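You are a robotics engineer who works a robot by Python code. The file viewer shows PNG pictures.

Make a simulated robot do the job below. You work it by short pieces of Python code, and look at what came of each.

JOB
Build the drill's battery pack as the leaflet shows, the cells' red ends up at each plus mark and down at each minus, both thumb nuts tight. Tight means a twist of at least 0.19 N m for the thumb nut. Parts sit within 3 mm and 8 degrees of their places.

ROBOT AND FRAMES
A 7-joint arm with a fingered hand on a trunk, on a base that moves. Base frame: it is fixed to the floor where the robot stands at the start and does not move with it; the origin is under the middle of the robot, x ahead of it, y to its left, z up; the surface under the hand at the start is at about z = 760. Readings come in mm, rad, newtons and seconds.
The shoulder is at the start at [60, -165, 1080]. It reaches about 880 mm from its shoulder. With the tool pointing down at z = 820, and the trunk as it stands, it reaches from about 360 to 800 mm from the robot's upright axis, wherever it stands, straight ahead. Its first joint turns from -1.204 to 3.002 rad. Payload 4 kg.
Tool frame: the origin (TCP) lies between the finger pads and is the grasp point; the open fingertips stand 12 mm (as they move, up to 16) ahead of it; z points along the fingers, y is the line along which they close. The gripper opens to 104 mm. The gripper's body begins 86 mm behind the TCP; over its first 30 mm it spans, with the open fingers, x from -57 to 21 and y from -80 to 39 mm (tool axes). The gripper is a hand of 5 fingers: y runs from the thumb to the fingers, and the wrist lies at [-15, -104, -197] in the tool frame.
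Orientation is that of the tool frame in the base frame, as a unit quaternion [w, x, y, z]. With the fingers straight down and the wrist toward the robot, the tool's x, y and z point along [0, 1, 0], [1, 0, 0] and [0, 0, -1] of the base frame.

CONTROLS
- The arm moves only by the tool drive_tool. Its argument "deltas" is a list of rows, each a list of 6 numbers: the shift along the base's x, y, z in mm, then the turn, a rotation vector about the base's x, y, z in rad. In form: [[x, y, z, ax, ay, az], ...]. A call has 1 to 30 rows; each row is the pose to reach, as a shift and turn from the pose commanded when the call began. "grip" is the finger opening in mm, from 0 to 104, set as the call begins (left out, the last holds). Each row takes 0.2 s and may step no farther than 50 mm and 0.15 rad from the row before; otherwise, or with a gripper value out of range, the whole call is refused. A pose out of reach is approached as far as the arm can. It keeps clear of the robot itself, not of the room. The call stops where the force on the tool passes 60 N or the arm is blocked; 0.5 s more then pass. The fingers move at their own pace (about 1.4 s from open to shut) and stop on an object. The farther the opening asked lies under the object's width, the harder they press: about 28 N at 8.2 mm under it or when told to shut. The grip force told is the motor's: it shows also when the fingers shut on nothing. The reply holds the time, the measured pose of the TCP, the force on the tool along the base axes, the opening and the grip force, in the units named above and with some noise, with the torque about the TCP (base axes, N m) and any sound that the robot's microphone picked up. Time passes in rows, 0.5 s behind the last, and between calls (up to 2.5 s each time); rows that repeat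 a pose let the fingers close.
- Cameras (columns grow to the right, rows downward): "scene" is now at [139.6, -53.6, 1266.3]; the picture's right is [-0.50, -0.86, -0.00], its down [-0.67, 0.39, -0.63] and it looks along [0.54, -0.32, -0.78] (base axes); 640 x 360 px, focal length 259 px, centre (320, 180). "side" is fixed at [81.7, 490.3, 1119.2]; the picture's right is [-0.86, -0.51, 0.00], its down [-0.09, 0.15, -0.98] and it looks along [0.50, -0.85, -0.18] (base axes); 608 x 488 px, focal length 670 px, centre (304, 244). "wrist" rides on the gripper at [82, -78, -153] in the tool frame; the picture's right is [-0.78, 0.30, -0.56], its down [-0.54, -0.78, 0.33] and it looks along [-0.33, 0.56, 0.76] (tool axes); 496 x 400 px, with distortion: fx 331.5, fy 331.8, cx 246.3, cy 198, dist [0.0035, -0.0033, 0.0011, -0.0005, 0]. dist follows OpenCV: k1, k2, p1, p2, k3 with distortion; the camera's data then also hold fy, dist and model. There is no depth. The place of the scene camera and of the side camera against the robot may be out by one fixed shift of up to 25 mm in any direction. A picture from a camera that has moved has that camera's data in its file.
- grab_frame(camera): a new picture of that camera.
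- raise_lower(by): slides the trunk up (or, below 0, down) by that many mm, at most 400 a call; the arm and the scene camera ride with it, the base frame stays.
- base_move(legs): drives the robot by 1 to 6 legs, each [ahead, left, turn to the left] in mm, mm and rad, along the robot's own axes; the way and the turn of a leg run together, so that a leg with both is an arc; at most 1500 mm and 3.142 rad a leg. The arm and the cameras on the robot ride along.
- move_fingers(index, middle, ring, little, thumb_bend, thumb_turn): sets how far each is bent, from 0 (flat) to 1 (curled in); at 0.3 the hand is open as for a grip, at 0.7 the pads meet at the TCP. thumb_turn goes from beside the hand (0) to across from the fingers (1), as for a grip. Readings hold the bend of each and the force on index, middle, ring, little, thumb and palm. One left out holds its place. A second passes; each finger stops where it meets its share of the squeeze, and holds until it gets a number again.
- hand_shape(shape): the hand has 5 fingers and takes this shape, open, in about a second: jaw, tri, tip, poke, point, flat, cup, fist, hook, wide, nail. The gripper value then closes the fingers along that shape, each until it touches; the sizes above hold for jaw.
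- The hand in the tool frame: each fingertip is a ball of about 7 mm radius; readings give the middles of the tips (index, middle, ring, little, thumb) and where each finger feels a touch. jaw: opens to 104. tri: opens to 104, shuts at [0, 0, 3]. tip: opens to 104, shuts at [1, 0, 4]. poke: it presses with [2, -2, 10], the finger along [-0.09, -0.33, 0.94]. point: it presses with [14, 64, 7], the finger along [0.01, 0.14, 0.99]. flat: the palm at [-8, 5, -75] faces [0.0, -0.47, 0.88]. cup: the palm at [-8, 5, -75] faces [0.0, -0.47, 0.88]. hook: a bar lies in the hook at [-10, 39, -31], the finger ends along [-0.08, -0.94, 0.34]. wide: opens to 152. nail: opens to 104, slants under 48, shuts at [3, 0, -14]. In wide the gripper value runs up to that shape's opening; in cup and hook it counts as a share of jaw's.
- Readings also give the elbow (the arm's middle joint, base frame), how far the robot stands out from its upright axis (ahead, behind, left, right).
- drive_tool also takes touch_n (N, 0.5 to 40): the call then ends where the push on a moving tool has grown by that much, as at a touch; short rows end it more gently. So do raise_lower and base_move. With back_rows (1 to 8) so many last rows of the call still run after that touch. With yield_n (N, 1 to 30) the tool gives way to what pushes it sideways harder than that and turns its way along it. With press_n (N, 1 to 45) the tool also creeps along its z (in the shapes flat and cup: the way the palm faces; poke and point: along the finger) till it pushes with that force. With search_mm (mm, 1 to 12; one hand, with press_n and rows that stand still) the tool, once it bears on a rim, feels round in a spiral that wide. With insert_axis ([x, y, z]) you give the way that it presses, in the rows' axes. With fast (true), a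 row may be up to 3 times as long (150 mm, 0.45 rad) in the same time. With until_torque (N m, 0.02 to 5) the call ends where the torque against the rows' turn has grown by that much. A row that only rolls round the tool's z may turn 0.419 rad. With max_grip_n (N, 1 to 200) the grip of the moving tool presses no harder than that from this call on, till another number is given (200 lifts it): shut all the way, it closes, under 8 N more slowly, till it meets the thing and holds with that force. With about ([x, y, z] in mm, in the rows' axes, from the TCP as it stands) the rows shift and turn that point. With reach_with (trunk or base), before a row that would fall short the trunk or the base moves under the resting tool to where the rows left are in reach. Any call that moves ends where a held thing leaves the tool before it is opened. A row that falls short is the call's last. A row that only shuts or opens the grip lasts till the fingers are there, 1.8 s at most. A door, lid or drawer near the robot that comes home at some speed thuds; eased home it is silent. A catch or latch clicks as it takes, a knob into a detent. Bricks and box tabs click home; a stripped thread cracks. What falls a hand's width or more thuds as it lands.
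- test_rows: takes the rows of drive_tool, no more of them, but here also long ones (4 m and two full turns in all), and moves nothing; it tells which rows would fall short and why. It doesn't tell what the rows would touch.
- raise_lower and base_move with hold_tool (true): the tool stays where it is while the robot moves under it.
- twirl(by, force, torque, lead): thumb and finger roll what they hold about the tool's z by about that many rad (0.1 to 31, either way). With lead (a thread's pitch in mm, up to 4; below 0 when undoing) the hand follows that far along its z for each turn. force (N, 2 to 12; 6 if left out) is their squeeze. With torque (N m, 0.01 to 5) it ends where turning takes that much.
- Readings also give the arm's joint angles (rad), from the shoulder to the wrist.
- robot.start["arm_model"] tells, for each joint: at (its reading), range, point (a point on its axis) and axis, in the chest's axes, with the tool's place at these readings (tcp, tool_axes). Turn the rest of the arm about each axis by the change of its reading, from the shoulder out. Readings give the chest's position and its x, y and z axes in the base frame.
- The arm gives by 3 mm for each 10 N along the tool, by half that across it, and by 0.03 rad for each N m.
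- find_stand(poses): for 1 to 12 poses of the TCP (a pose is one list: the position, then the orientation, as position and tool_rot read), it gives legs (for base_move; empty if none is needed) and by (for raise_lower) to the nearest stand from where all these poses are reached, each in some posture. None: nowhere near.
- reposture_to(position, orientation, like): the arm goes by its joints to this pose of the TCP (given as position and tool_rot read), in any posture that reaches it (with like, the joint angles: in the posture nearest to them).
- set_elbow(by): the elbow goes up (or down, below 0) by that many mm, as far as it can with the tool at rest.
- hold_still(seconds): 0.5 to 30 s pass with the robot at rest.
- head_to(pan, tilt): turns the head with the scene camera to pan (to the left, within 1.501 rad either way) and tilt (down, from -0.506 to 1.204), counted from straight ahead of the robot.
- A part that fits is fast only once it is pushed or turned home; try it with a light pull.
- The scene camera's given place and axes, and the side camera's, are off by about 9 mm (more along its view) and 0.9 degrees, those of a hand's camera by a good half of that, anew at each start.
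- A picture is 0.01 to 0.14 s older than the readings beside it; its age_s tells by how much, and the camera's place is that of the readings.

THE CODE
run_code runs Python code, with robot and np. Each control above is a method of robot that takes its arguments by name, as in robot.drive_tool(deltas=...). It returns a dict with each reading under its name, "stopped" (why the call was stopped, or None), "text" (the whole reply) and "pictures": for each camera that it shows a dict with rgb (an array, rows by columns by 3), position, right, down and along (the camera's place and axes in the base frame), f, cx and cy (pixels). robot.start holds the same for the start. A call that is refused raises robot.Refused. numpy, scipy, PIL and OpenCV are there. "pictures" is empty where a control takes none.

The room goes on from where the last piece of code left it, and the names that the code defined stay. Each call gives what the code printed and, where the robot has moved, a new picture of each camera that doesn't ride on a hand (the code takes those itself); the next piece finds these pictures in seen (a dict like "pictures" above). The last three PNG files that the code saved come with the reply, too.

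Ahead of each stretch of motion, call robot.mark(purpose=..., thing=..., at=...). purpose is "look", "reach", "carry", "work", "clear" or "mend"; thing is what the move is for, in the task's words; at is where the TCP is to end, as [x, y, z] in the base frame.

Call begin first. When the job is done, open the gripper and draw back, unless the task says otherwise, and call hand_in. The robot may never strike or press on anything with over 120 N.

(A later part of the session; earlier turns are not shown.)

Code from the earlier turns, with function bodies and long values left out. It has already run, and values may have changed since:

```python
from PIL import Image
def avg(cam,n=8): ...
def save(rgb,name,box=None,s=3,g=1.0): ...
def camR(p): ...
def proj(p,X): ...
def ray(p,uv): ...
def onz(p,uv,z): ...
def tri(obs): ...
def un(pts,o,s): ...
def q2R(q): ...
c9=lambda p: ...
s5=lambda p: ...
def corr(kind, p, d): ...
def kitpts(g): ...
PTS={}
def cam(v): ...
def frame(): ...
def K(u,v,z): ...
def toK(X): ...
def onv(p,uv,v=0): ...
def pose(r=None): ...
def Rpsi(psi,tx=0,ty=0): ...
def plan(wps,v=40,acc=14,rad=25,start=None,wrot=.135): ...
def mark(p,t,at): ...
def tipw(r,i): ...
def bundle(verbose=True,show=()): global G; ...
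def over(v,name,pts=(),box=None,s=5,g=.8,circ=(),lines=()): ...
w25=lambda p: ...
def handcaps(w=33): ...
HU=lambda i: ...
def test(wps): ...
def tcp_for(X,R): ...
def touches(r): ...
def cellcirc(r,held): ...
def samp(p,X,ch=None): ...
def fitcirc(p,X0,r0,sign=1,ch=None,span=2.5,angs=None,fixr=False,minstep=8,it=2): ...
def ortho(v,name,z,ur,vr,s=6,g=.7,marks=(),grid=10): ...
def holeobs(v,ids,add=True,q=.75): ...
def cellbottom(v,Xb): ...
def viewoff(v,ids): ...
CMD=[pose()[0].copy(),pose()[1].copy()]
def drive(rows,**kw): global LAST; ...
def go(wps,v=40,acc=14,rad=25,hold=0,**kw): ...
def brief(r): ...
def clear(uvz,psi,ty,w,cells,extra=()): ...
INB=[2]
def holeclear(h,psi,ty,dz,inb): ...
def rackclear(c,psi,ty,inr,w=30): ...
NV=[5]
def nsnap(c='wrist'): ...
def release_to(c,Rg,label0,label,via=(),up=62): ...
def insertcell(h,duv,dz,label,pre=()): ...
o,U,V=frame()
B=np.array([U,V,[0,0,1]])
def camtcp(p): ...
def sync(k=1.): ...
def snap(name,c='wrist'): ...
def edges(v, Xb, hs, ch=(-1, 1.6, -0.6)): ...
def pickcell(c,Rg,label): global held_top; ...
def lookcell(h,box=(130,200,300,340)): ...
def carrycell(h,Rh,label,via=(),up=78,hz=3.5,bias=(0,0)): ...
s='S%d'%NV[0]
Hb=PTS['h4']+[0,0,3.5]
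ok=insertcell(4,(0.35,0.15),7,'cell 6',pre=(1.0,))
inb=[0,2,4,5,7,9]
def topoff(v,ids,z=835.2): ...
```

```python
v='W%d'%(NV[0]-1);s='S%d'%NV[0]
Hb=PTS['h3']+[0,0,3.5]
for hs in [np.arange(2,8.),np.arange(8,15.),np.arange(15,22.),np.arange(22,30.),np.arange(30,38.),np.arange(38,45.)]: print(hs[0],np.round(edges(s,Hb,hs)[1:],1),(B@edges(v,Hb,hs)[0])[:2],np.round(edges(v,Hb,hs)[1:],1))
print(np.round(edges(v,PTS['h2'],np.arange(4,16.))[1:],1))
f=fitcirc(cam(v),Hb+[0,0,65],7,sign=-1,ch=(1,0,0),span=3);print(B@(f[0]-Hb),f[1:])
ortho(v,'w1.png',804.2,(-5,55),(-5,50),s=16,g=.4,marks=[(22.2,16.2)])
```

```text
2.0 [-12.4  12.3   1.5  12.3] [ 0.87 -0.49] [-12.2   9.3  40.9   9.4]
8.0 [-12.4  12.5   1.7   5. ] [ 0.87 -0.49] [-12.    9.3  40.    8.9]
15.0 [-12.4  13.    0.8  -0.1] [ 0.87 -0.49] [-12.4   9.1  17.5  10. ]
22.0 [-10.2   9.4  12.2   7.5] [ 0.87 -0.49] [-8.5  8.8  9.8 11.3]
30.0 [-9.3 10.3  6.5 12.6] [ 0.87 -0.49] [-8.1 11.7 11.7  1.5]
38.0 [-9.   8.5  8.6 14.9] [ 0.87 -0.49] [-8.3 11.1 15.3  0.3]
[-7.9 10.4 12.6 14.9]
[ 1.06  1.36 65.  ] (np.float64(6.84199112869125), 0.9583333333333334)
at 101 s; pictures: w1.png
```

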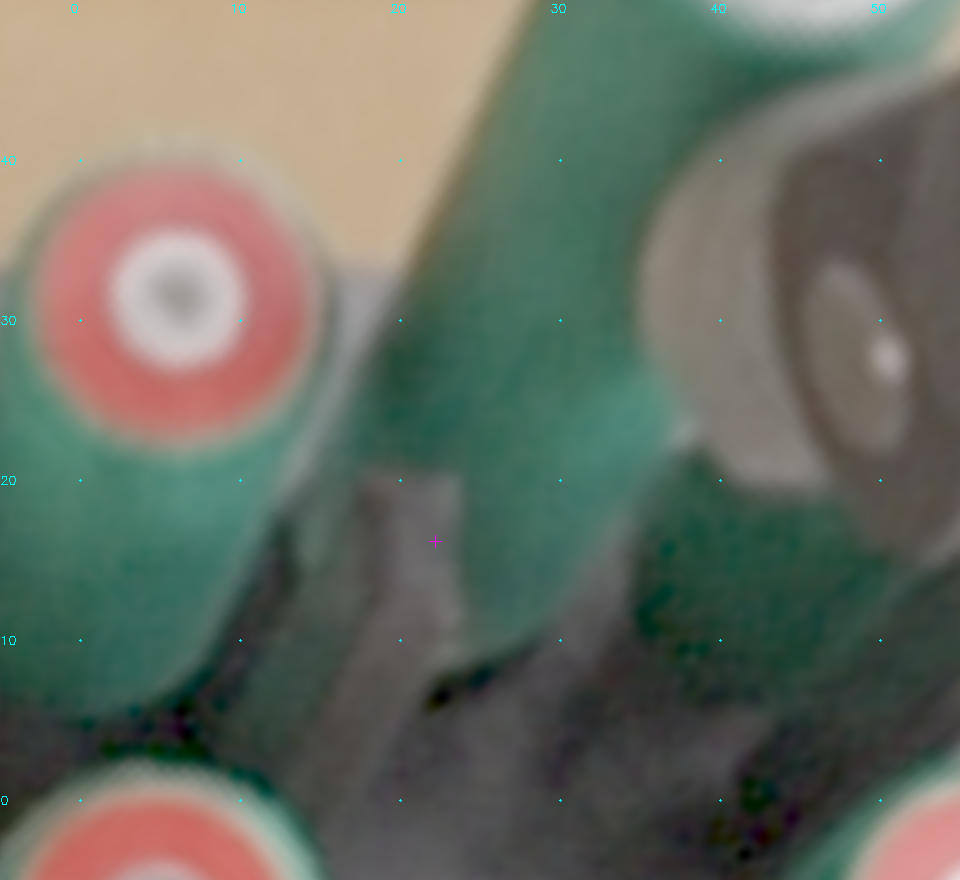

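```python
def look2(h):
    v='W%d'%(NV[0]-1);s='S%d'%NV[0]; Hb=PTS[f'h{h}']+[0,0,3.5]
    off=topoff(v,INB); print('tops off',(B@off)[:2])
    for hs in [np.arange(2,8.),np.arange(8,15.),np.arange(22,30.),np.arange(38,45.)]: print(hs[0],np.round(edges(s,Hb,hs)[1:],1),(B@edges(v,Hb,hs)[0])[:2],np.round(edges(v,Hb,hs)[1:],1))
    f=fitcirc(cam(v),Hb+[0,0,65],7,sign=-1,ch=(1,0,0),span=3);print('top',B@(f[0]-Hb),f[1:])
    u0,v0=toK(Hb)[:2]
    ortho(v,'w1.png',804.2,(round(u0)-25,round(u0)+25),(round(v0)-25,round(v0)+25),s=16,g=.4,marks=[toK(Hb+off)])
ok=insertcell(3,(-0.4,-1.05),8,'cell 7',pre=(0.5,1.2))
if ok:
    release_to(6,Rpsi(10),'cell 7','cell 8, red end down',up=58)
    pickcell(6,Rpsi(10),'cell 8, red end down')
    rel,e=carrycell(1,Rpsi(15),'cell 8, red end down',up=70); look2(1)
else: lookcell(3); look2(3)
```

```text
t 103.4 K [ 22.21  16.5  839.6 ] psi 15.0 tilt [ 0.05 -0.16] F [-1.17 -0.27 -1.  ] w 16.4 g 5.7 ff [4.8, 0.0, 0.0, 0.0, 5.0, 0.1]
    touch: [[-1.0, 9.2, 4.0], -, -, -, [-0.5, -7.7, 3.2]]
    meas-cmd (u,v,z) [ 0.44 -0.13  0.3 ] rot [0.   0.16 0.05]
cell bottom at 778.6016612478155
t 104.8 K [ 22.3   16.53 839.9 ] psi 15.0 tilt [-0.16 -0.05] F [ 0.7   0.12 -0.2 ] w 23.8 g 0.0 ff [0.0, 0.0, 0.1, 0.0, 0.1, 0.0]
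    mean force: [0.09, 0.06, -0.45]
    meas-cmd (u,v,z) [ 0.54 -0.1   0.6 ] rot [ 0.16 -0.    0.05]
t 107.2 K [-44.19 125.3  854.4 ] psi 10.6 tilt [-0.16 -0.04] F [-0.   -0.32  0.3 ] w 24.0 g 0.0 ff [0.0, 0.0, 0.0, 0.0, 0.0, 0.0]
    meas-cmd (u,v,z) [ 1.27 -0.11 -0.62] rot [ 0.16 -0.01  0.59]
t 109.0 K [-44.84 126.03 831.3 ] psi 10.6 tilt [-0.2   0.12] F [-0.39 -0.44  0.1 ] w 30.6 g 0.0 ff [0.0, 0.0, 0.1, 0.0, 0.0, 0.1]
    meas-cmd (u,v,z) [0.62 0.62 0.28] rot [ 0.15 -0.17  0.59]
t 110.5 K [-44.77 126.16 831.3 ] psi 10.6 tilt [-0.2   0.12] F [-0.76  0.07  0.3 ] w 14.2 g 11.4 ff [11.0, 0.0, 0.1, 0.1, 10.9, 0.0]
    mean force: [0.1, -0.02, 0.0]
    touch: [[1.2, 9.6, 4.0], -, -, -, [0.7, -9.1, 3.2]]
    meas-cmd (u,v,z) [0.68 0.75 0.28] rot [ 0.15 -0.17  0.59]
held [ 0.3 -0.6 -4. ]
t 113.7 K [-21.08  17.32 865.4 ] psi 15.2 tilt [-0.31 -0.09] F [-0.14 -0.88 -0.8 ] w 12.0 g 12.2 ff [11.1, 0.0, 0.0, 0.0, 11.0, 0.1]
    touch: [[0.6, 8.9, 3.7], -, -, -, [2.2, -9.0, 2.8]]
    meas-cmd (u,v,z) [ 0.82 -0.36  0.18] rot [ 0.32 -0.01  0.21]
W36 pred rel [0.  0.  3.5] wrist rel [-2.13 -1.49] 0.475 view off [-0.35 -0.42] 1
side n [ 0.83 -0.56] edges [-7.9 11.   2.1 22.9] wrist says -0.92
  top 0 [-0.45 -0.68] 7.2 1.0
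  top 5 [-0.67  0.09] 7.33 1.0
  top 7 [-0.8  -0.41] 7.31 1.0
  top 9 [-0.03 -0.09] 7.32 0.74
tops off [-0.48 -0.27]
2.0 [-7.8 11.   3.3 23.6] [ 0.87 -0.49] [-12.5   8.   12.6  15.2]
8.0 [-13.   11.1  -0.   19.3] [ 0.87 -0.49] [-12.5   7.8  17.1  18.9]
22.0 [-11.4   8.1  11.4  15.3] [ 0.87 -0.49] [-10.2   6.7  11.3   6.3]
38.0 [-9.2  7.6  8.3 13.4] [ 0.87 -0.49] [-10.5  10.1  17.2   0.5]
top [-2.33 -1.16 65.  ] (np.float64(6.6898718588388455), 1.0)
at 114 s; pictures: scene, side, w.png, s1.png, w1.png
```

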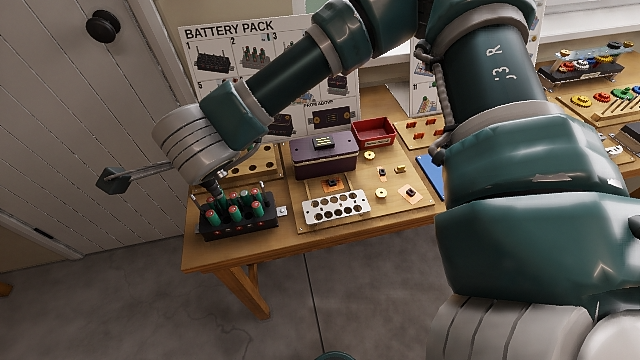

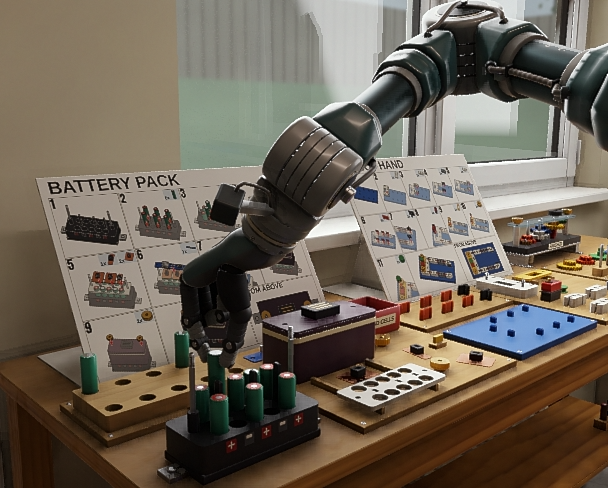

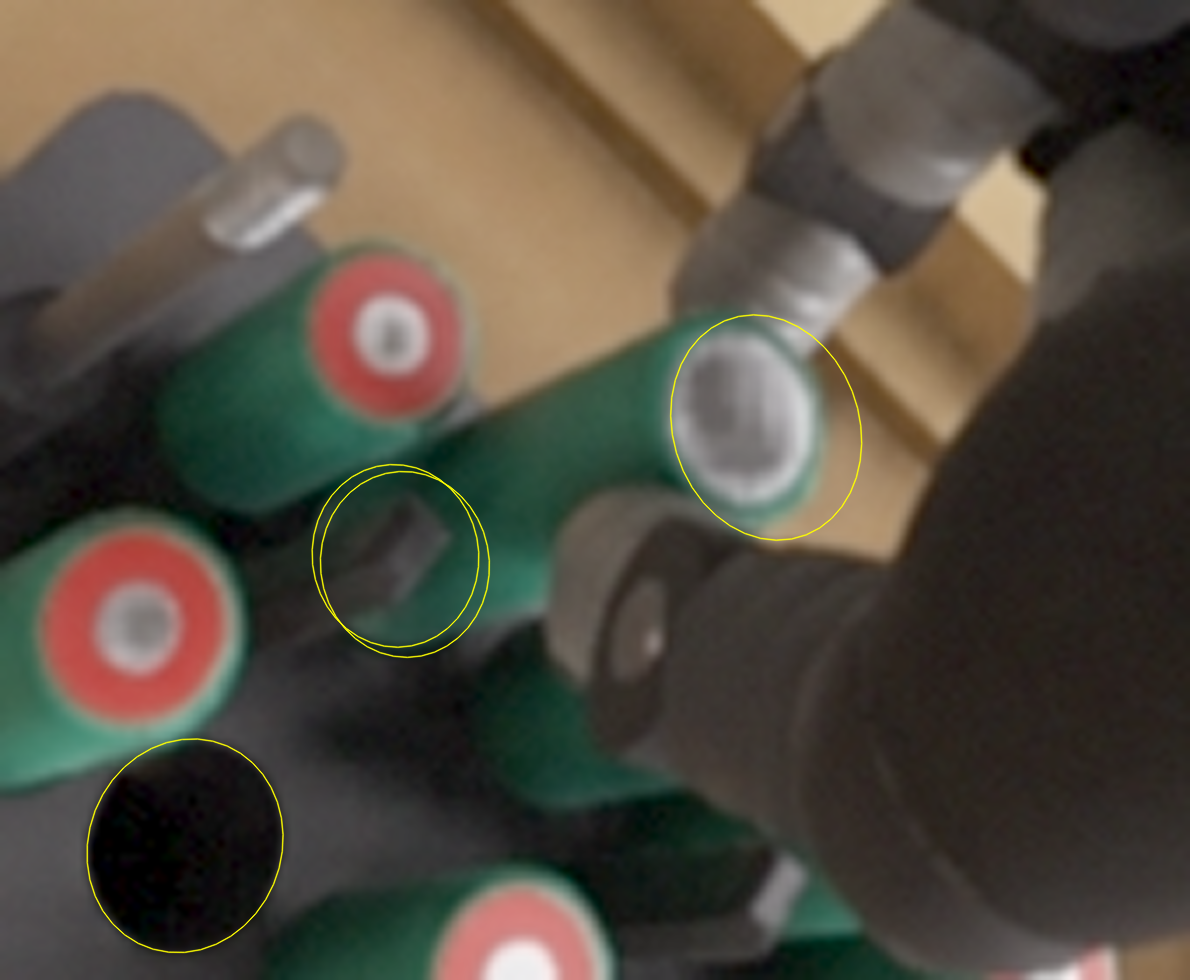

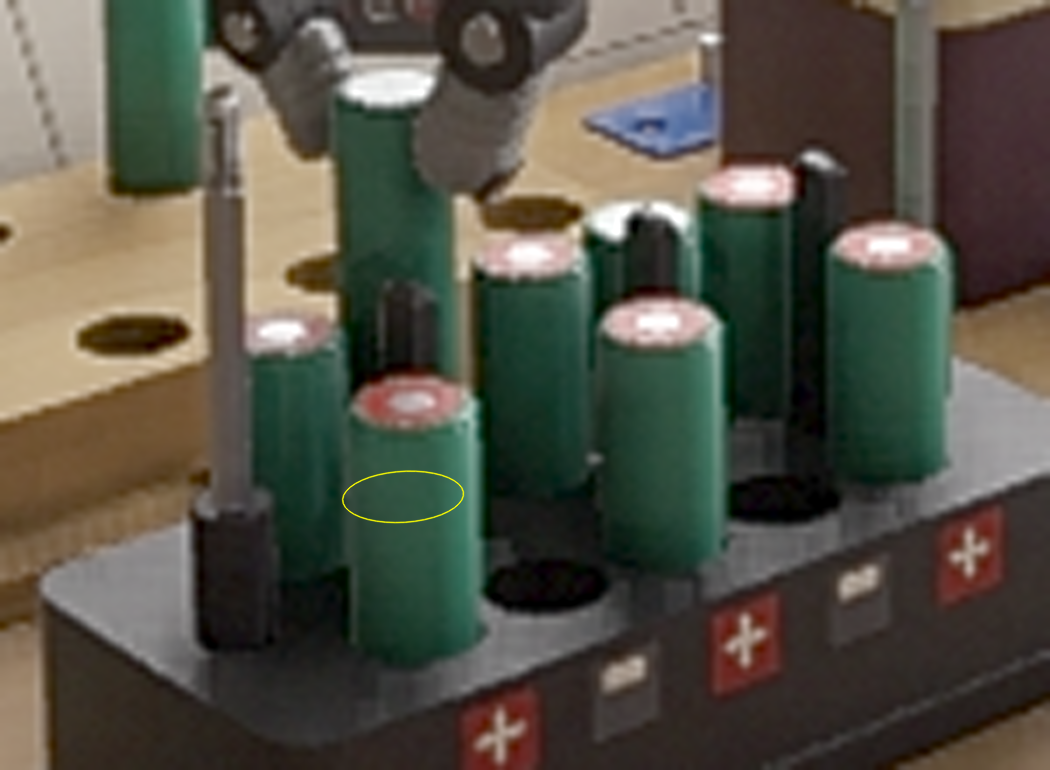

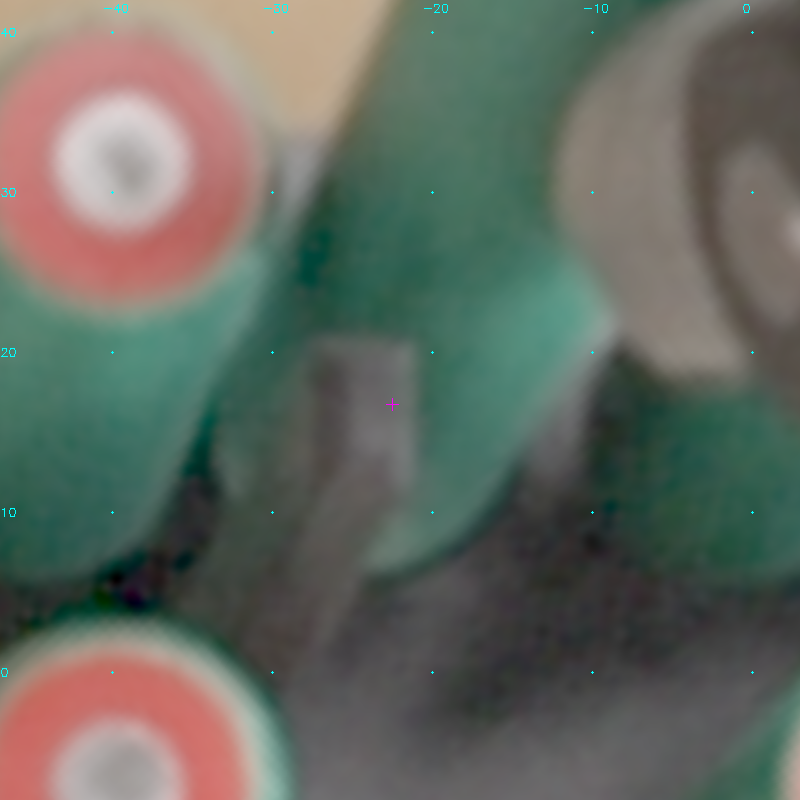

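```python
ok=insertcell(1,(2.0,1.3),7,'cell 8',pre=(0.5,1.2))
if ok:
    release_to(0,Rpsi(-20),'cell 8','cell 9, red end down',up=62)
    pickcell(0,Rpsi(-20),'cell 9, red end down')
    rel,e=carrycell(6,Rpsi(-30),'cell 9, red end down',up=60,via=[(K(-32,70,925),Rpsi(-27),30)]); look2(6)
else: lookcell(1); look2(1)
```

```text
t 116.5 K [-18.72  18.49 836.3 ] psi 15.2 tilt [-0.31 -0.09] F [ 0.99 -1.47 -0.6 ] w 12.0 g 11.8 ff [11.1, 0.0, 0.0, 0.1, 11.1, 0.0]
    touch: [[0.6, 8.9, 4.0], -, -, -, [2.7, -9.0, 2.8]]
    meas-cmd (u,v,z) [ 1.18 -0.49 -2.  ] rot [ 0.32 -0.01  0.21]
cell bottom at 775.3017045340927
t 118.0 K [-18.78  18.68 836.8 ] psi 15.2 tilt [-0.47 -0.14] F [-0.24 -1.55 -0.9 ] w 21.2 g 0.0 ff [0.0, 0.0, 0.1, 0.0, 0.0, 0.0]
    mean force: [-0.19, 0.09, -0.29]
    meas-cmd (u,v,z) [ 1.12 -0.3  -1.5 ] rot [ 0.49 -0.01  0.21]
t 120.8 K [-86.61 186.1  855.9 ] psi -19.6 tilt [-0.24  0.09] F [0.19 0.06 0.8 ] w 21.2 g 0.0 ff [0.1, 0.1, 0.0, 0.0, 0.0, 0.0]
    meas-cmd (u,v,z) [0.65 1.26 0.88] rot [ 0.2  -0.16  0.36]
t 122.4 K [-86.5  185.09 831.1 ] psi -19.4 tilt [-0.32  0.33] F [-0.95  0.01 -1.2 ] w 26.2 g 0.1 ff [0.1, 0.0, 0.0, 0.1, 0.1, 0.1]
    meas-cmd (u,v,z) [0.76 0.25 0.08] rot [ 0.2  -0.41  0.62]
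t 123.8 K [-86.17 185.4  831.  ] psi -19.4 tilt [-0.32  0.33] F [-0.12  0.38 -0.1 ] w 10.2 g 12.4 ff [12.1, 0.1, 0.1, 0.1, 11.6, 0.0]
    mean force: [0.18, -0.14, 0.31]
    touch: [[1.1, 8.2, 4.8], -, -, -, [0.9, -10.1, 2.2]]
    meas-cmd (u,v,z) [ 1.08  0.56 -0.02] rot [ 0.2  -0.41  0.62]
held [ 0.3 -0.6 -4. ]
t 127.3 K [-20.1 -17.1 864.4] psi -29.5 tilt [-0.07  0.09] F [ 0.18 -0.57 -1.  ] w 11.1 g 12.0 ff [12.6, 0.1, 0.1, 0.0, 12.6, 0.1]
    touch: [[-0.7, 7.5, 3.6], -, -, -, [1.4, -10.5, 3.1]]
    meas-cmd (u,v,z) [ 1.38 -0.44 -0.82] rot [ 0.04 -0.11  0.46]
W40 pred rel [0.  0.  3.5] wrist rel [ 2.01 -2.14] 0.45 view off [0. 0.] 0
side n [ 0.81 -0.59] edges [-12.3   9.6   4.   14.3] wrist says 2.88
  top 2 [-0.75  0.59] 7.15 0.71
  top 0 [-1.24  0.46] 7.34 0.83
  top 5 [-1.43  1.26] 7.34 1.0
  top 4 [-3.91 -1.89] 3.25 0.64
tops off [-1.83  0.11]
2.0 [-12.3   9.6   3.9  14. ] [ 0.27 -0.96] [-12.4  10.1   3.2   6.1]
8.0 [-12.4   9.7   3.8  13.7] [ 0.27 -0.96] [-8.6  9.9  3.2  7.8]
22.0 [-11.8   9.7  13.5  14.3] [ 0.27 -0.96] [-9.7  7.1  7.6  4. ]
38.0 [-7.9  9.9  2.6 17.2] [ 0.27 -0.96] [-9.4 11.  10.3  2.5]
top [-0.55 -0.02 65.  ] (np.float64(6.891056725967589), 1.0)
at 127 s; pictures: scene, side, w.png, s1.png, w1.png
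```

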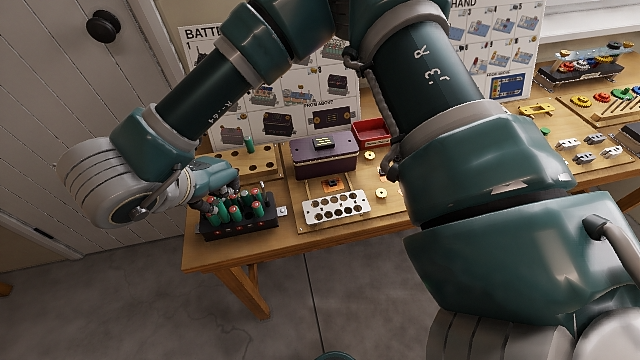

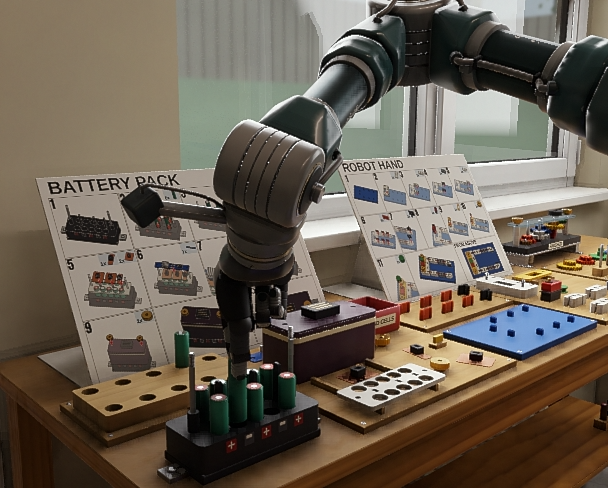

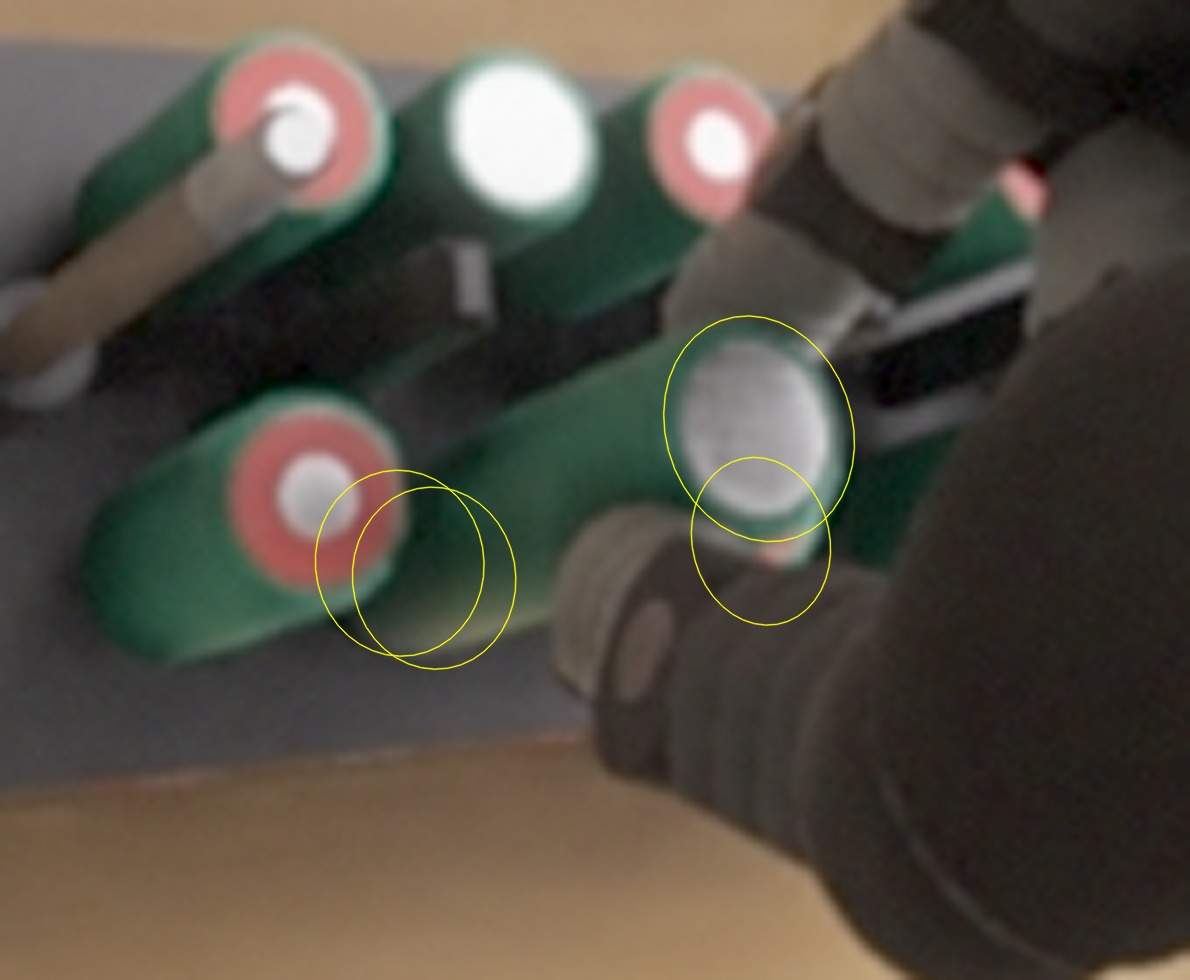

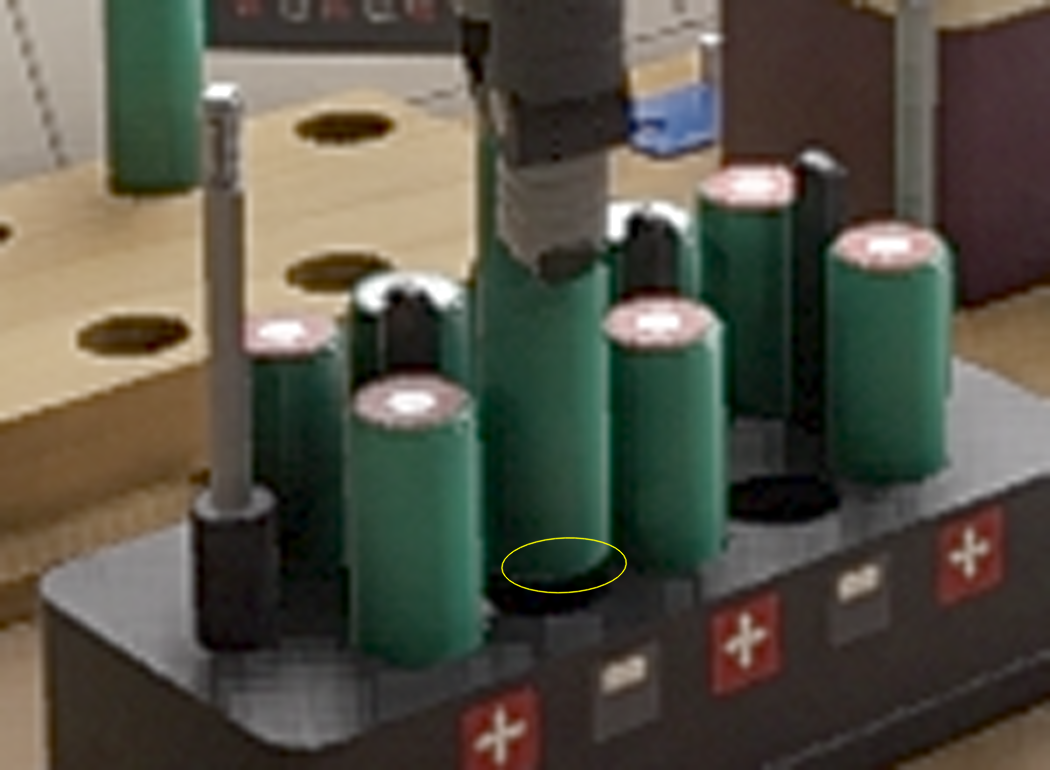

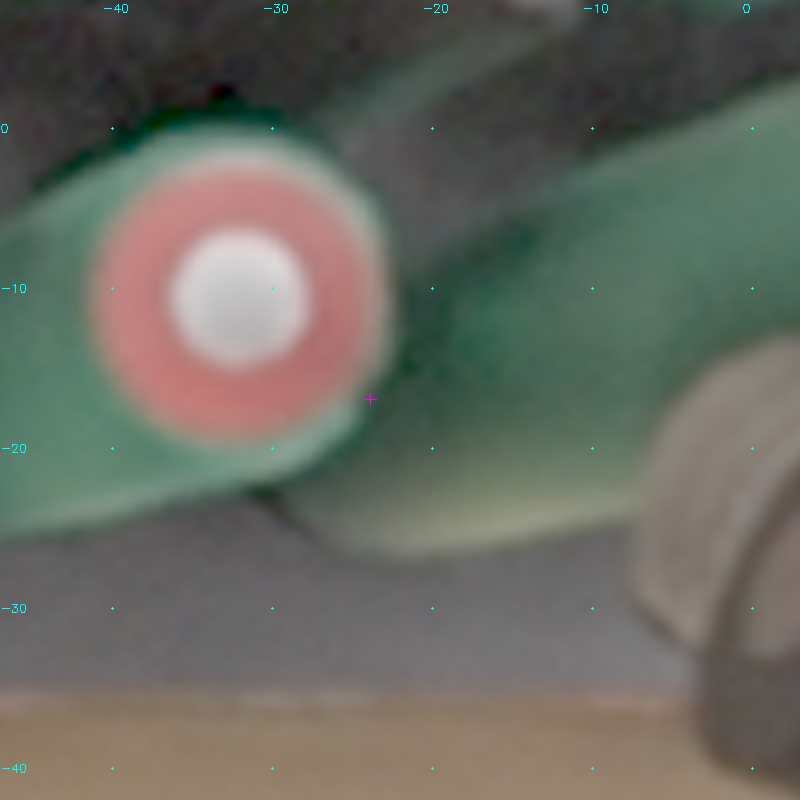

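```python
LEAN={0:(-.15,-.2),2:(.45,-.4),5:(-.45,.5),7:(-.45,0),9:(.35,.25),4:(0,0)}
def topoff(v,ids,z=835.2):
    p=cam(v);E=[]
    for i in ids:
        if i not in LEAN: continue
        X=np.r_[PTS[f'h{i}'][:2],z]+U*LEAN[i][0]+V*LEAN[i][1]
        f=fitcirc(p,X,7.3,sign=-1,ch=(1,-1,0),minstep=6)
        if f is not None and f[2]>.6 and abs(f[1]-7.3)<.3: E.append(f[0]-X); print('  top',i,(B@(f[0]-X))[:2],round(f[1],2),round(f[2],2))
    return (np.mean(E,0) if E else np.zeros(3))
ok=insertcell(6,(-0.5,0.9),12,'cell 9',pre=(0.5,1.2))
if ok:
    release_to(3,Rpsi(-25,0,-15),'cell 9','cell 10, red end down',up=52)
    pickcell(3,Rpsi(-25,0,-15),'cell 10, red end down')
    rel,e=carrycell(8,Rpsi(-25,0,-15),'cell 10, red end down',up=60,via=[(K(26,70,925),Rpsi(-25,0,-15),30)]); look2(8)
else: lookcell(6); look2(6)
```

```text
t 129.7 K [-20.77 -15.32 843.2 ] psi -29.3 tilt [0.02 0.16] F [ 0.5  -0.58 -0.2 ] w 11.1 g 12.1 ff [12.8, 0.0, 0.1, 0.0, 12.6, 0.0]
    touch: [[-0.2, 7.3, 4.7], -, -, -, [1.0, -9.8, 3.6]]
    meas-cmd (u,v,z) [ 1.21  0.44 -0.1 ] rot [-0.07 -0.15  0.71]
cell bottom at 782.198764894842
t 131.3 K [-22.11 -16.38 842.6 ] psi -29.3 tilt [0.02 0.16] F [-0.63  0.01  0.2 ] w 27.3 g 0.0 ff [0.1, 0.0, 0.0, 0.0, 0.0, 0.1]
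    mean force: [0.2, -0.09, -0.02]
    meas-cmd (u,v,z) [-0.14 -0.62 -0.7 ] rot [-0.07 -0.15  0.71]
t 134.3 K [ 38.32 184.59 852.7 ] psi -24.8 tilt [13.31 -6.14] F [-0.28  0.54  0.  ] w 27.3 g 0.0 ff [0.0, 0.0, 0.0, 0.0, 0.1, 0.0]
    meas-cmd (u,v,z) [ 0.57 -0.92 -2.28] rot [ 0.13 -0.12  0.24]
t 136.0 K [ 37.07 185.56 829.6 ] psi -24.8 tilt [13.31 -6.14] F [-0.19 -0.06  0.5 ] w 32.7 g 0.0 ff [0.0, 0.0, 0.0, 0.0, 0.0, 0.0]
    meas-cmd (u,v,z) [-0.68  0.04 -1.38] rot [ 0.13 -0.12  0.24]
t 137.7 K [ 37.13 185.37 829.6 ] psi -24.8 tilt [13.31 -6.14] F [-0.31  0.64  0.8 ] w 16.7 g 11.9 ff [9.6, 0.0, 0.1, 0.1, 9.7, 0.0]
    mean force: [-0.02, 0.01, 0.05]
    touch: [[-0.1, 9.5, 2.9], -, -, -, [1.3, -7.8, 1.8]]
    meas-cmd (u,v,z) [-0.62 -0.15 -1.38] rot [ 0.13 -0.12  0.24]
held [-1.64 -0.6  -3.74]
t 141.4 K [ 21.58 -17.17 864.5 ] psi -24.8 tilt [13.31 -6.14] F [ 0.42  0.66 -1.  ] w 16.7 g 12.0 ff [9.4, 0.1, 0.0, 0.1, 9.4, 0.1]
    touch: [[-0.2, 8.9, 2.2], -, -, -, [0.6, -7.8, 2.2]]
    meas-cmd (u,v,z) [-0.14 -0.95 -0.68] rot [ 0.13 -0.12  0.24]
W44 pred rel [0.  0.  3.5] wrist rel [1.59 1.2 ] 0.45 view off [0. 0.] 0
side n [ 0.78 -0.63] edges [-12.1   9.1   5.9  12.9] wrist says 0.47
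  top 2 [-1.63  0.08] 7.26 1.0
  top 0 [-1.56 -0.  ] 7.34 0.82
  top 5 [-1.51  0.14] 7.32 1.0
  top 7 [-1.78  0.13] 7.3 0.99
  top 4 [-1.45 -0.16] 7.22 0.94
tops off [-1.59  0.04]
2.0 [-12.    9.1   6.3  11.8] [ 0.15 -0.99] [-6.8  8.2  1.4  6.9]
8.0 [-12.2   9.1   5.2  13. ] [ 0.15 -0.99] [-11.2   8.4   3.1   6.3]
22.0 [-10.8   9.1  12.7  13.8] [ 0.15 -0.99] [-10.8  10.2   8.6  11.2]
38.0 [-8.8  9.3  2.5 21. ] [ 0.15 -0.99] [-10.8   8.9  11.3   2. ]
top [-0.19  1.4  65.  ] (np.float64(6.966454095427363), 0.9027777777777778)
at 141 s; pictures: scene, side, w.png, s1.png, w1.png
```

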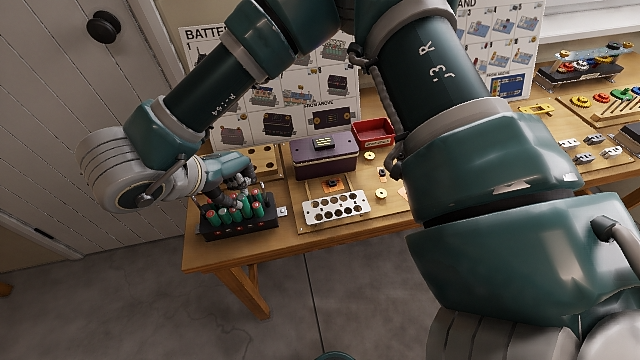

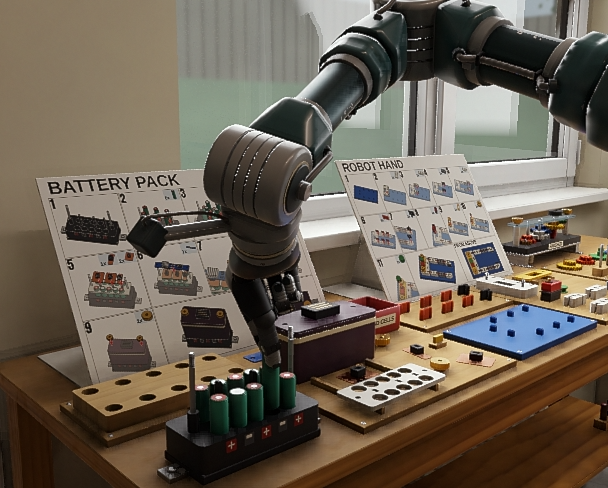

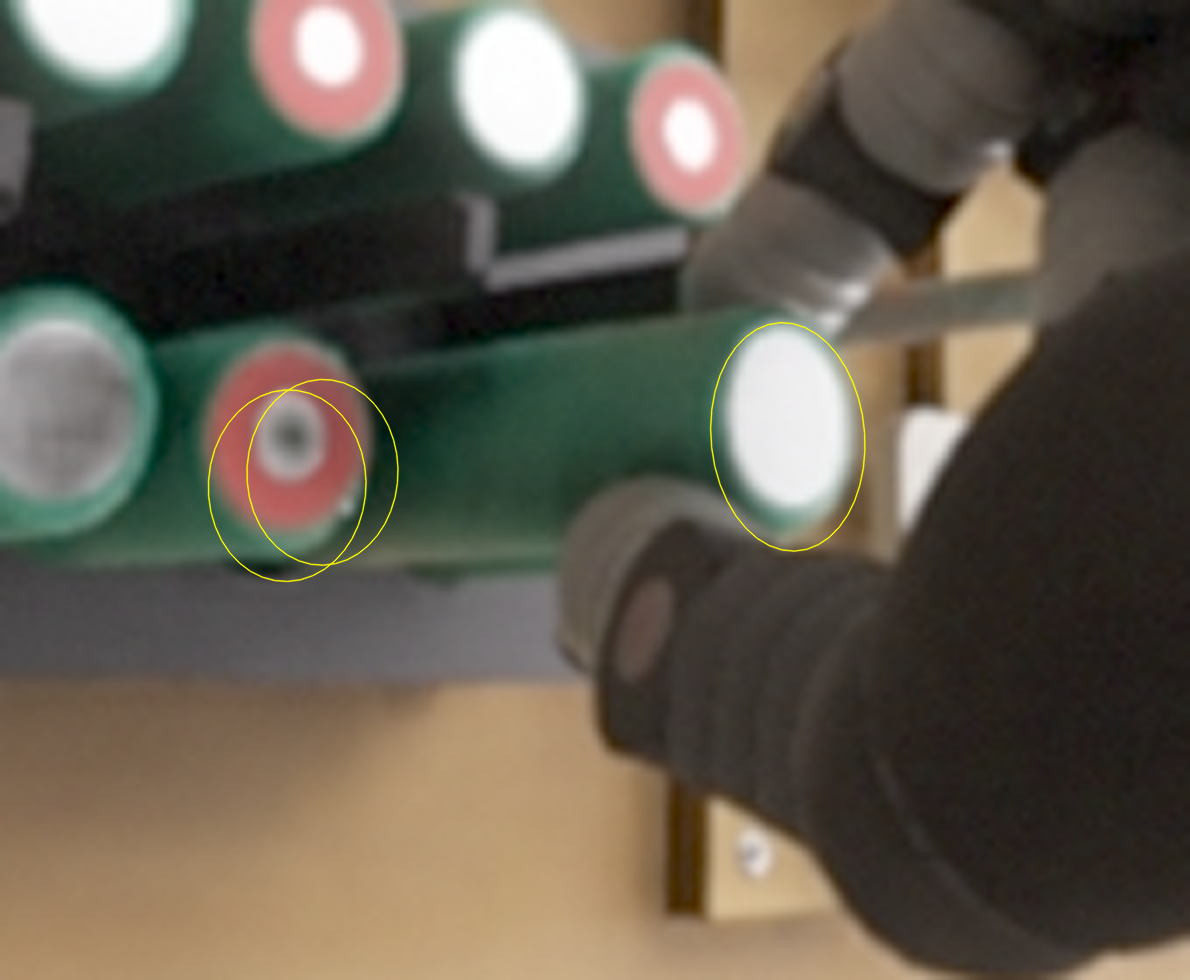

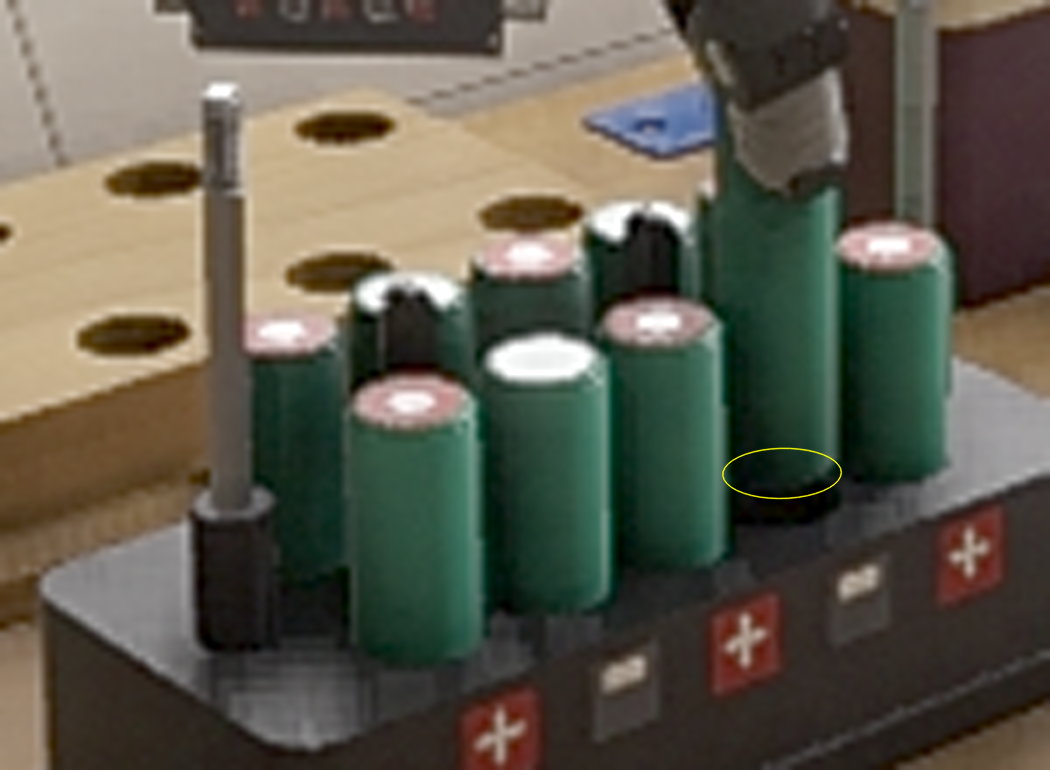

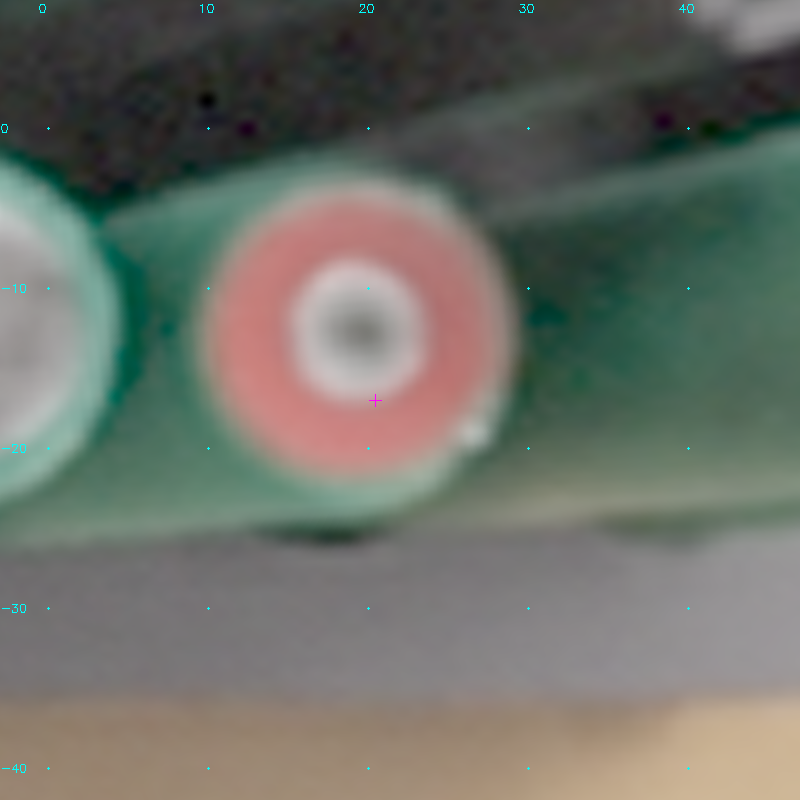

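```python
ok=insertcell(8,(-0.7,-1.1),13,'cell 10',pre=(0.5,1.2))
if not ok: lookcell(8); look2(8)
else:
    c=nsnap('scene');s=nsnap('side')
    ortho('C0','w1.png',785.5,(115,435),(-65,140),s=4.5,g=.9,grid=20)
    ortho('S0','s1.png',785.5,(115,435),(-65,140),s=4.5,g=.9,grid=20)
    for n in PTS:
        if n[0] not in 'hc' or n.startswith('cov'): print(n,toK(PTS[n]))
```

```text
t 144.0 K [ 20.47 -17.63 843.4 ] psi -24.8 tilt [13.31 -6.14] F [-0.27  1.17 -0.5 ] w 16.7 g 12.0 ff [9.7, 0.1, 0.0, 0.1, 9.4, 0.0]
    touch: [[0.0, 10.1, 3.1], -, -, -, [0.8, -7.8, 2.2]]
    meas-cmd (u,v,z) [-0.56 -0.31 -0.86] rot [ 0.13 -0.12  0.24]
cell bottom at 782.4397366232497
bluS [463.44  73.98 772.14]
busA [218.77  41.67 782.74]
busB [388.65 -27.18 781.03]
busN [346.52  45.04 781.91]
covL [149.01 109.57 841.11]
covR [277.22 108.47 841.13]
fuse [395.34  44.59 787.43]
nutA [319.62 -15.87 783.4 ]
nutB [333.82 101.17 785.8 ]
pFL [123.4  -56.94 769.47]
pFR [427.59 -57.09 769.33]
rFL [-103.32  103.32  769.33]
rFR [100.18 103.34 769.92]
rhS [459.89 117.58 770.86]
scrR [ 90.12   0.54 769.64]
sp0 [164.48 -10.87 784.93]
sp4 [252.75  -9.54 784.79]
sp5 [165.23 -44.2  784.65]
sp9 [253.76 -43.16 784.19]
spL [145.   -27.41 784.29]
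spR [273.04 -25.66 784.23]
studL [-63.74  -0.   881.53]
studR [ 63.74   0.   881.53]
rBL [-103.38  212.27  770.03]
at 144 s; pictures: scene, side, w1.png, s1.png
```

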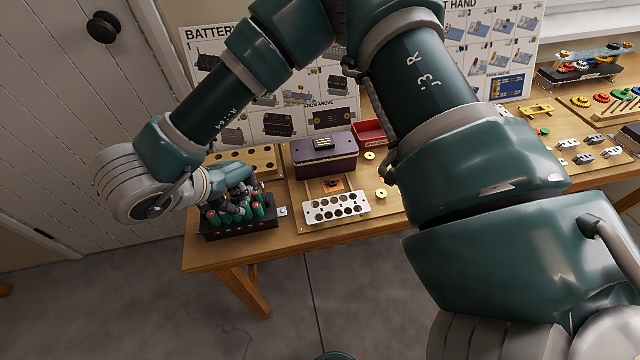

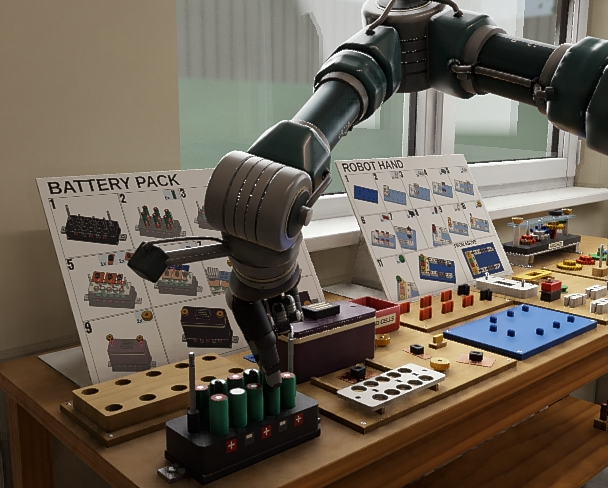

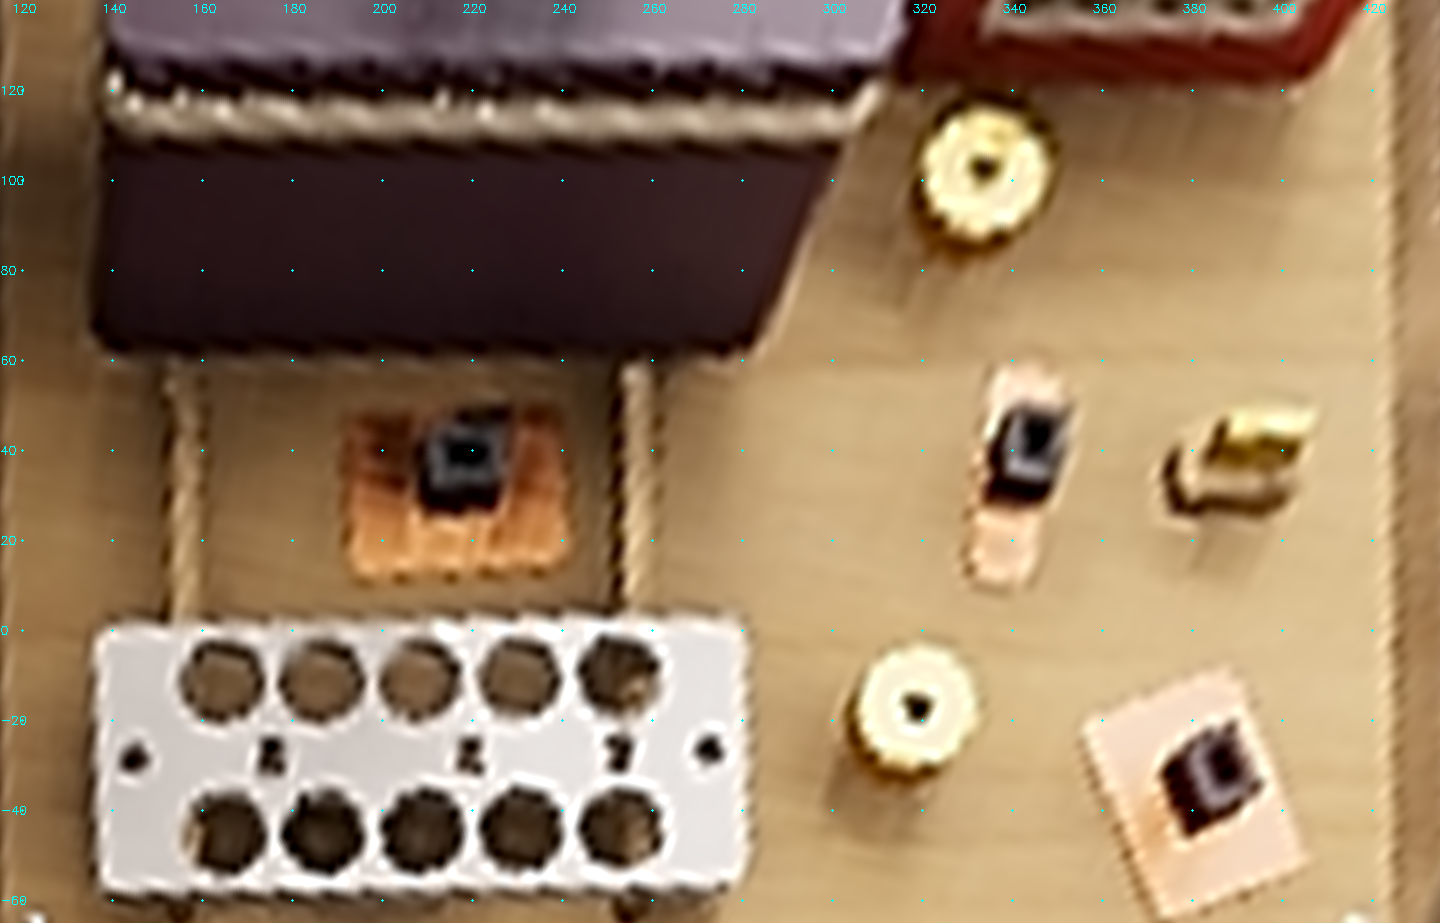

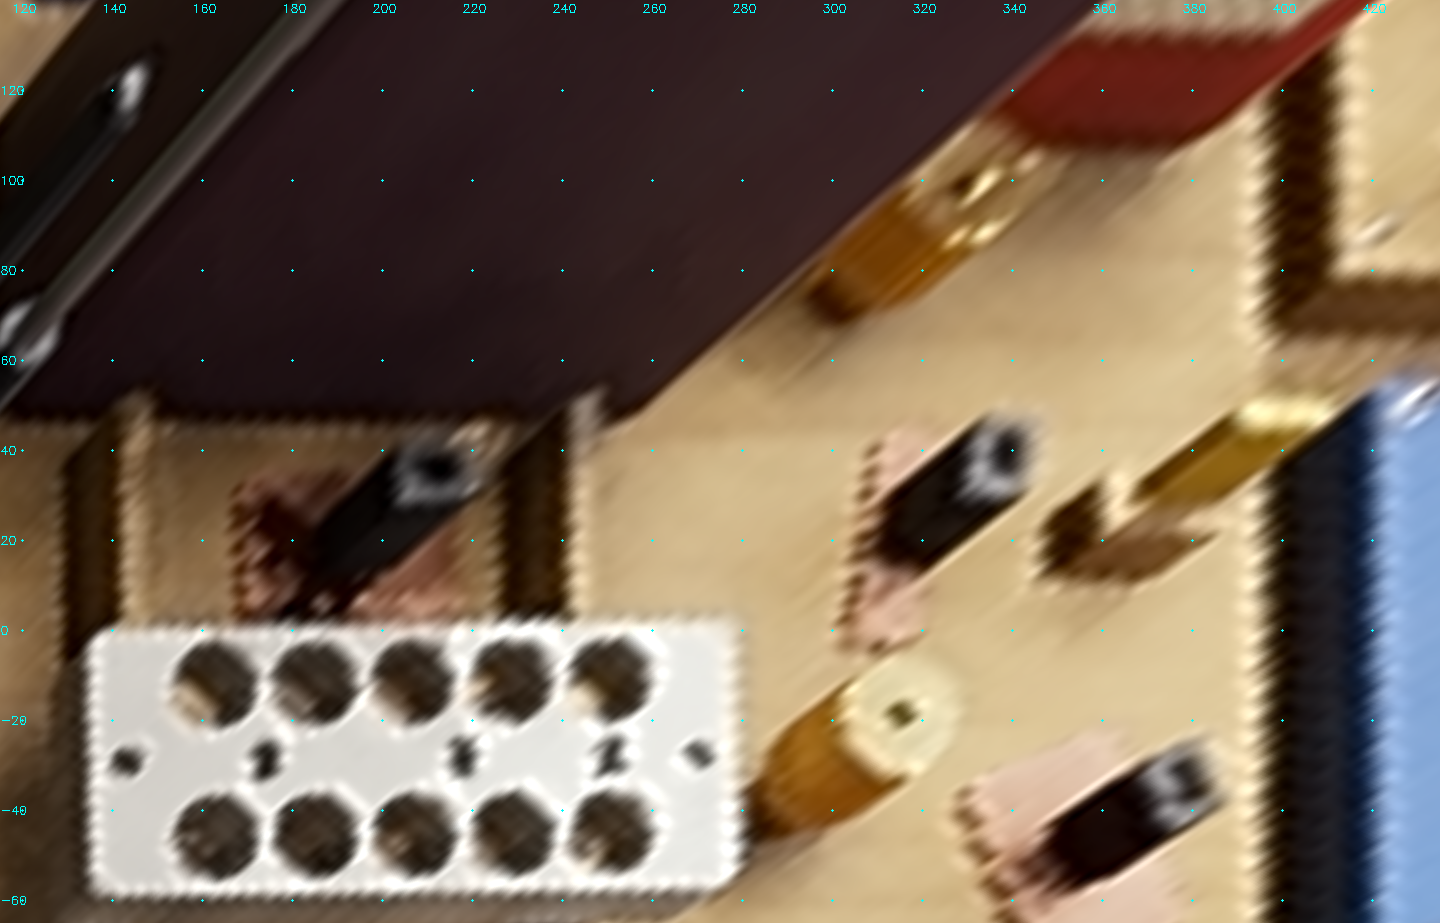

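```python
mark('clear','cell 10',CMD[0]+[0,0,60])
r=drive([[0]*6],grip=24)
mark('reach','spacer',K(209,-26.6,786))
r=go([(CMD[0]+[0,0,72],CMD[1],20),(K(209,-26.6,905),Rpsi(0.8),50),(K(209,-26.6,830),Rpsi(0.8))],v=38,acc=11)
LAST=robot.hand_shape(shape='tri');brief(LAST);print(LAST['fingertips'],LAST['bend'])
v=nsnap();s=nsnap('side');print(v,s)
over(v,'w.png',[PTS[n] for n in['spL','spR','sp0','sp4','sp5','sp9','pFL','busA']],None,2.7,g=.8)
over(s,'s1.png',[],(160,280,470,450),4.5,g=.6,circ=[(PTS[f'h{i}']+[0,0,34.5],9) for i in INB])
```

```text
t 145.4 K [ 20.31 -17.79 843.5 ] psi -24.8 tilt [13.31 -6.14] F [-0.38  0.19  0.3 ] w 24.2 g 0.1 ff [0.1, 0.1, 0.0, 0.0, 0.0, 0.0]
    mean force: [0.05, 0.04, -0.32]
    meas-cmd (u,v,z) [-0.72 -0.46 -0.76] rot [ 0.13 -0.12  0.24]
t 147.5 K [153.21 -21.59 907.7 ] psi -6.2 tilt [ 4.28 -1.28] F [-0.82  0.26  0.5 ] w 25.3 g 0.0 ff [0.0, 0.0, 0.0, 0.1, 0.0, 0.0]
    out of reach, approached as far as the arm can: row 7 (row 7: joint 4 at its end (1 is at the shoulder); short by 8.0 mm and 0.017 rad)
    meas-cmd (u,v,z) [-55.79   5.01  77.7 ] rot [-3.84  2.29 -6.92]
t 148.4 K [153.87 -22.01 908.3 ] psi -6.3 tilt [ 4.28 -1.28] F [ 0.82 -0.26 -0.2 ] w 99.3 g 0.0 ff [0.0, 0.0, 0.1, 0.0, 0.0, 0.1]
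[[6.9, 56.8, 2.5], [-8.5, 54.2, 4.4], [-25.0, -7.5, -55.1], [-35.8, -8.2, -63.2], [0.5, -58.8, 1.9]] [0.32, 0.34, 0.95, 0.96, 0.33, 0.97]
W48 S49
at 149 s; pictures: scene, side, w.png, s1.png
```

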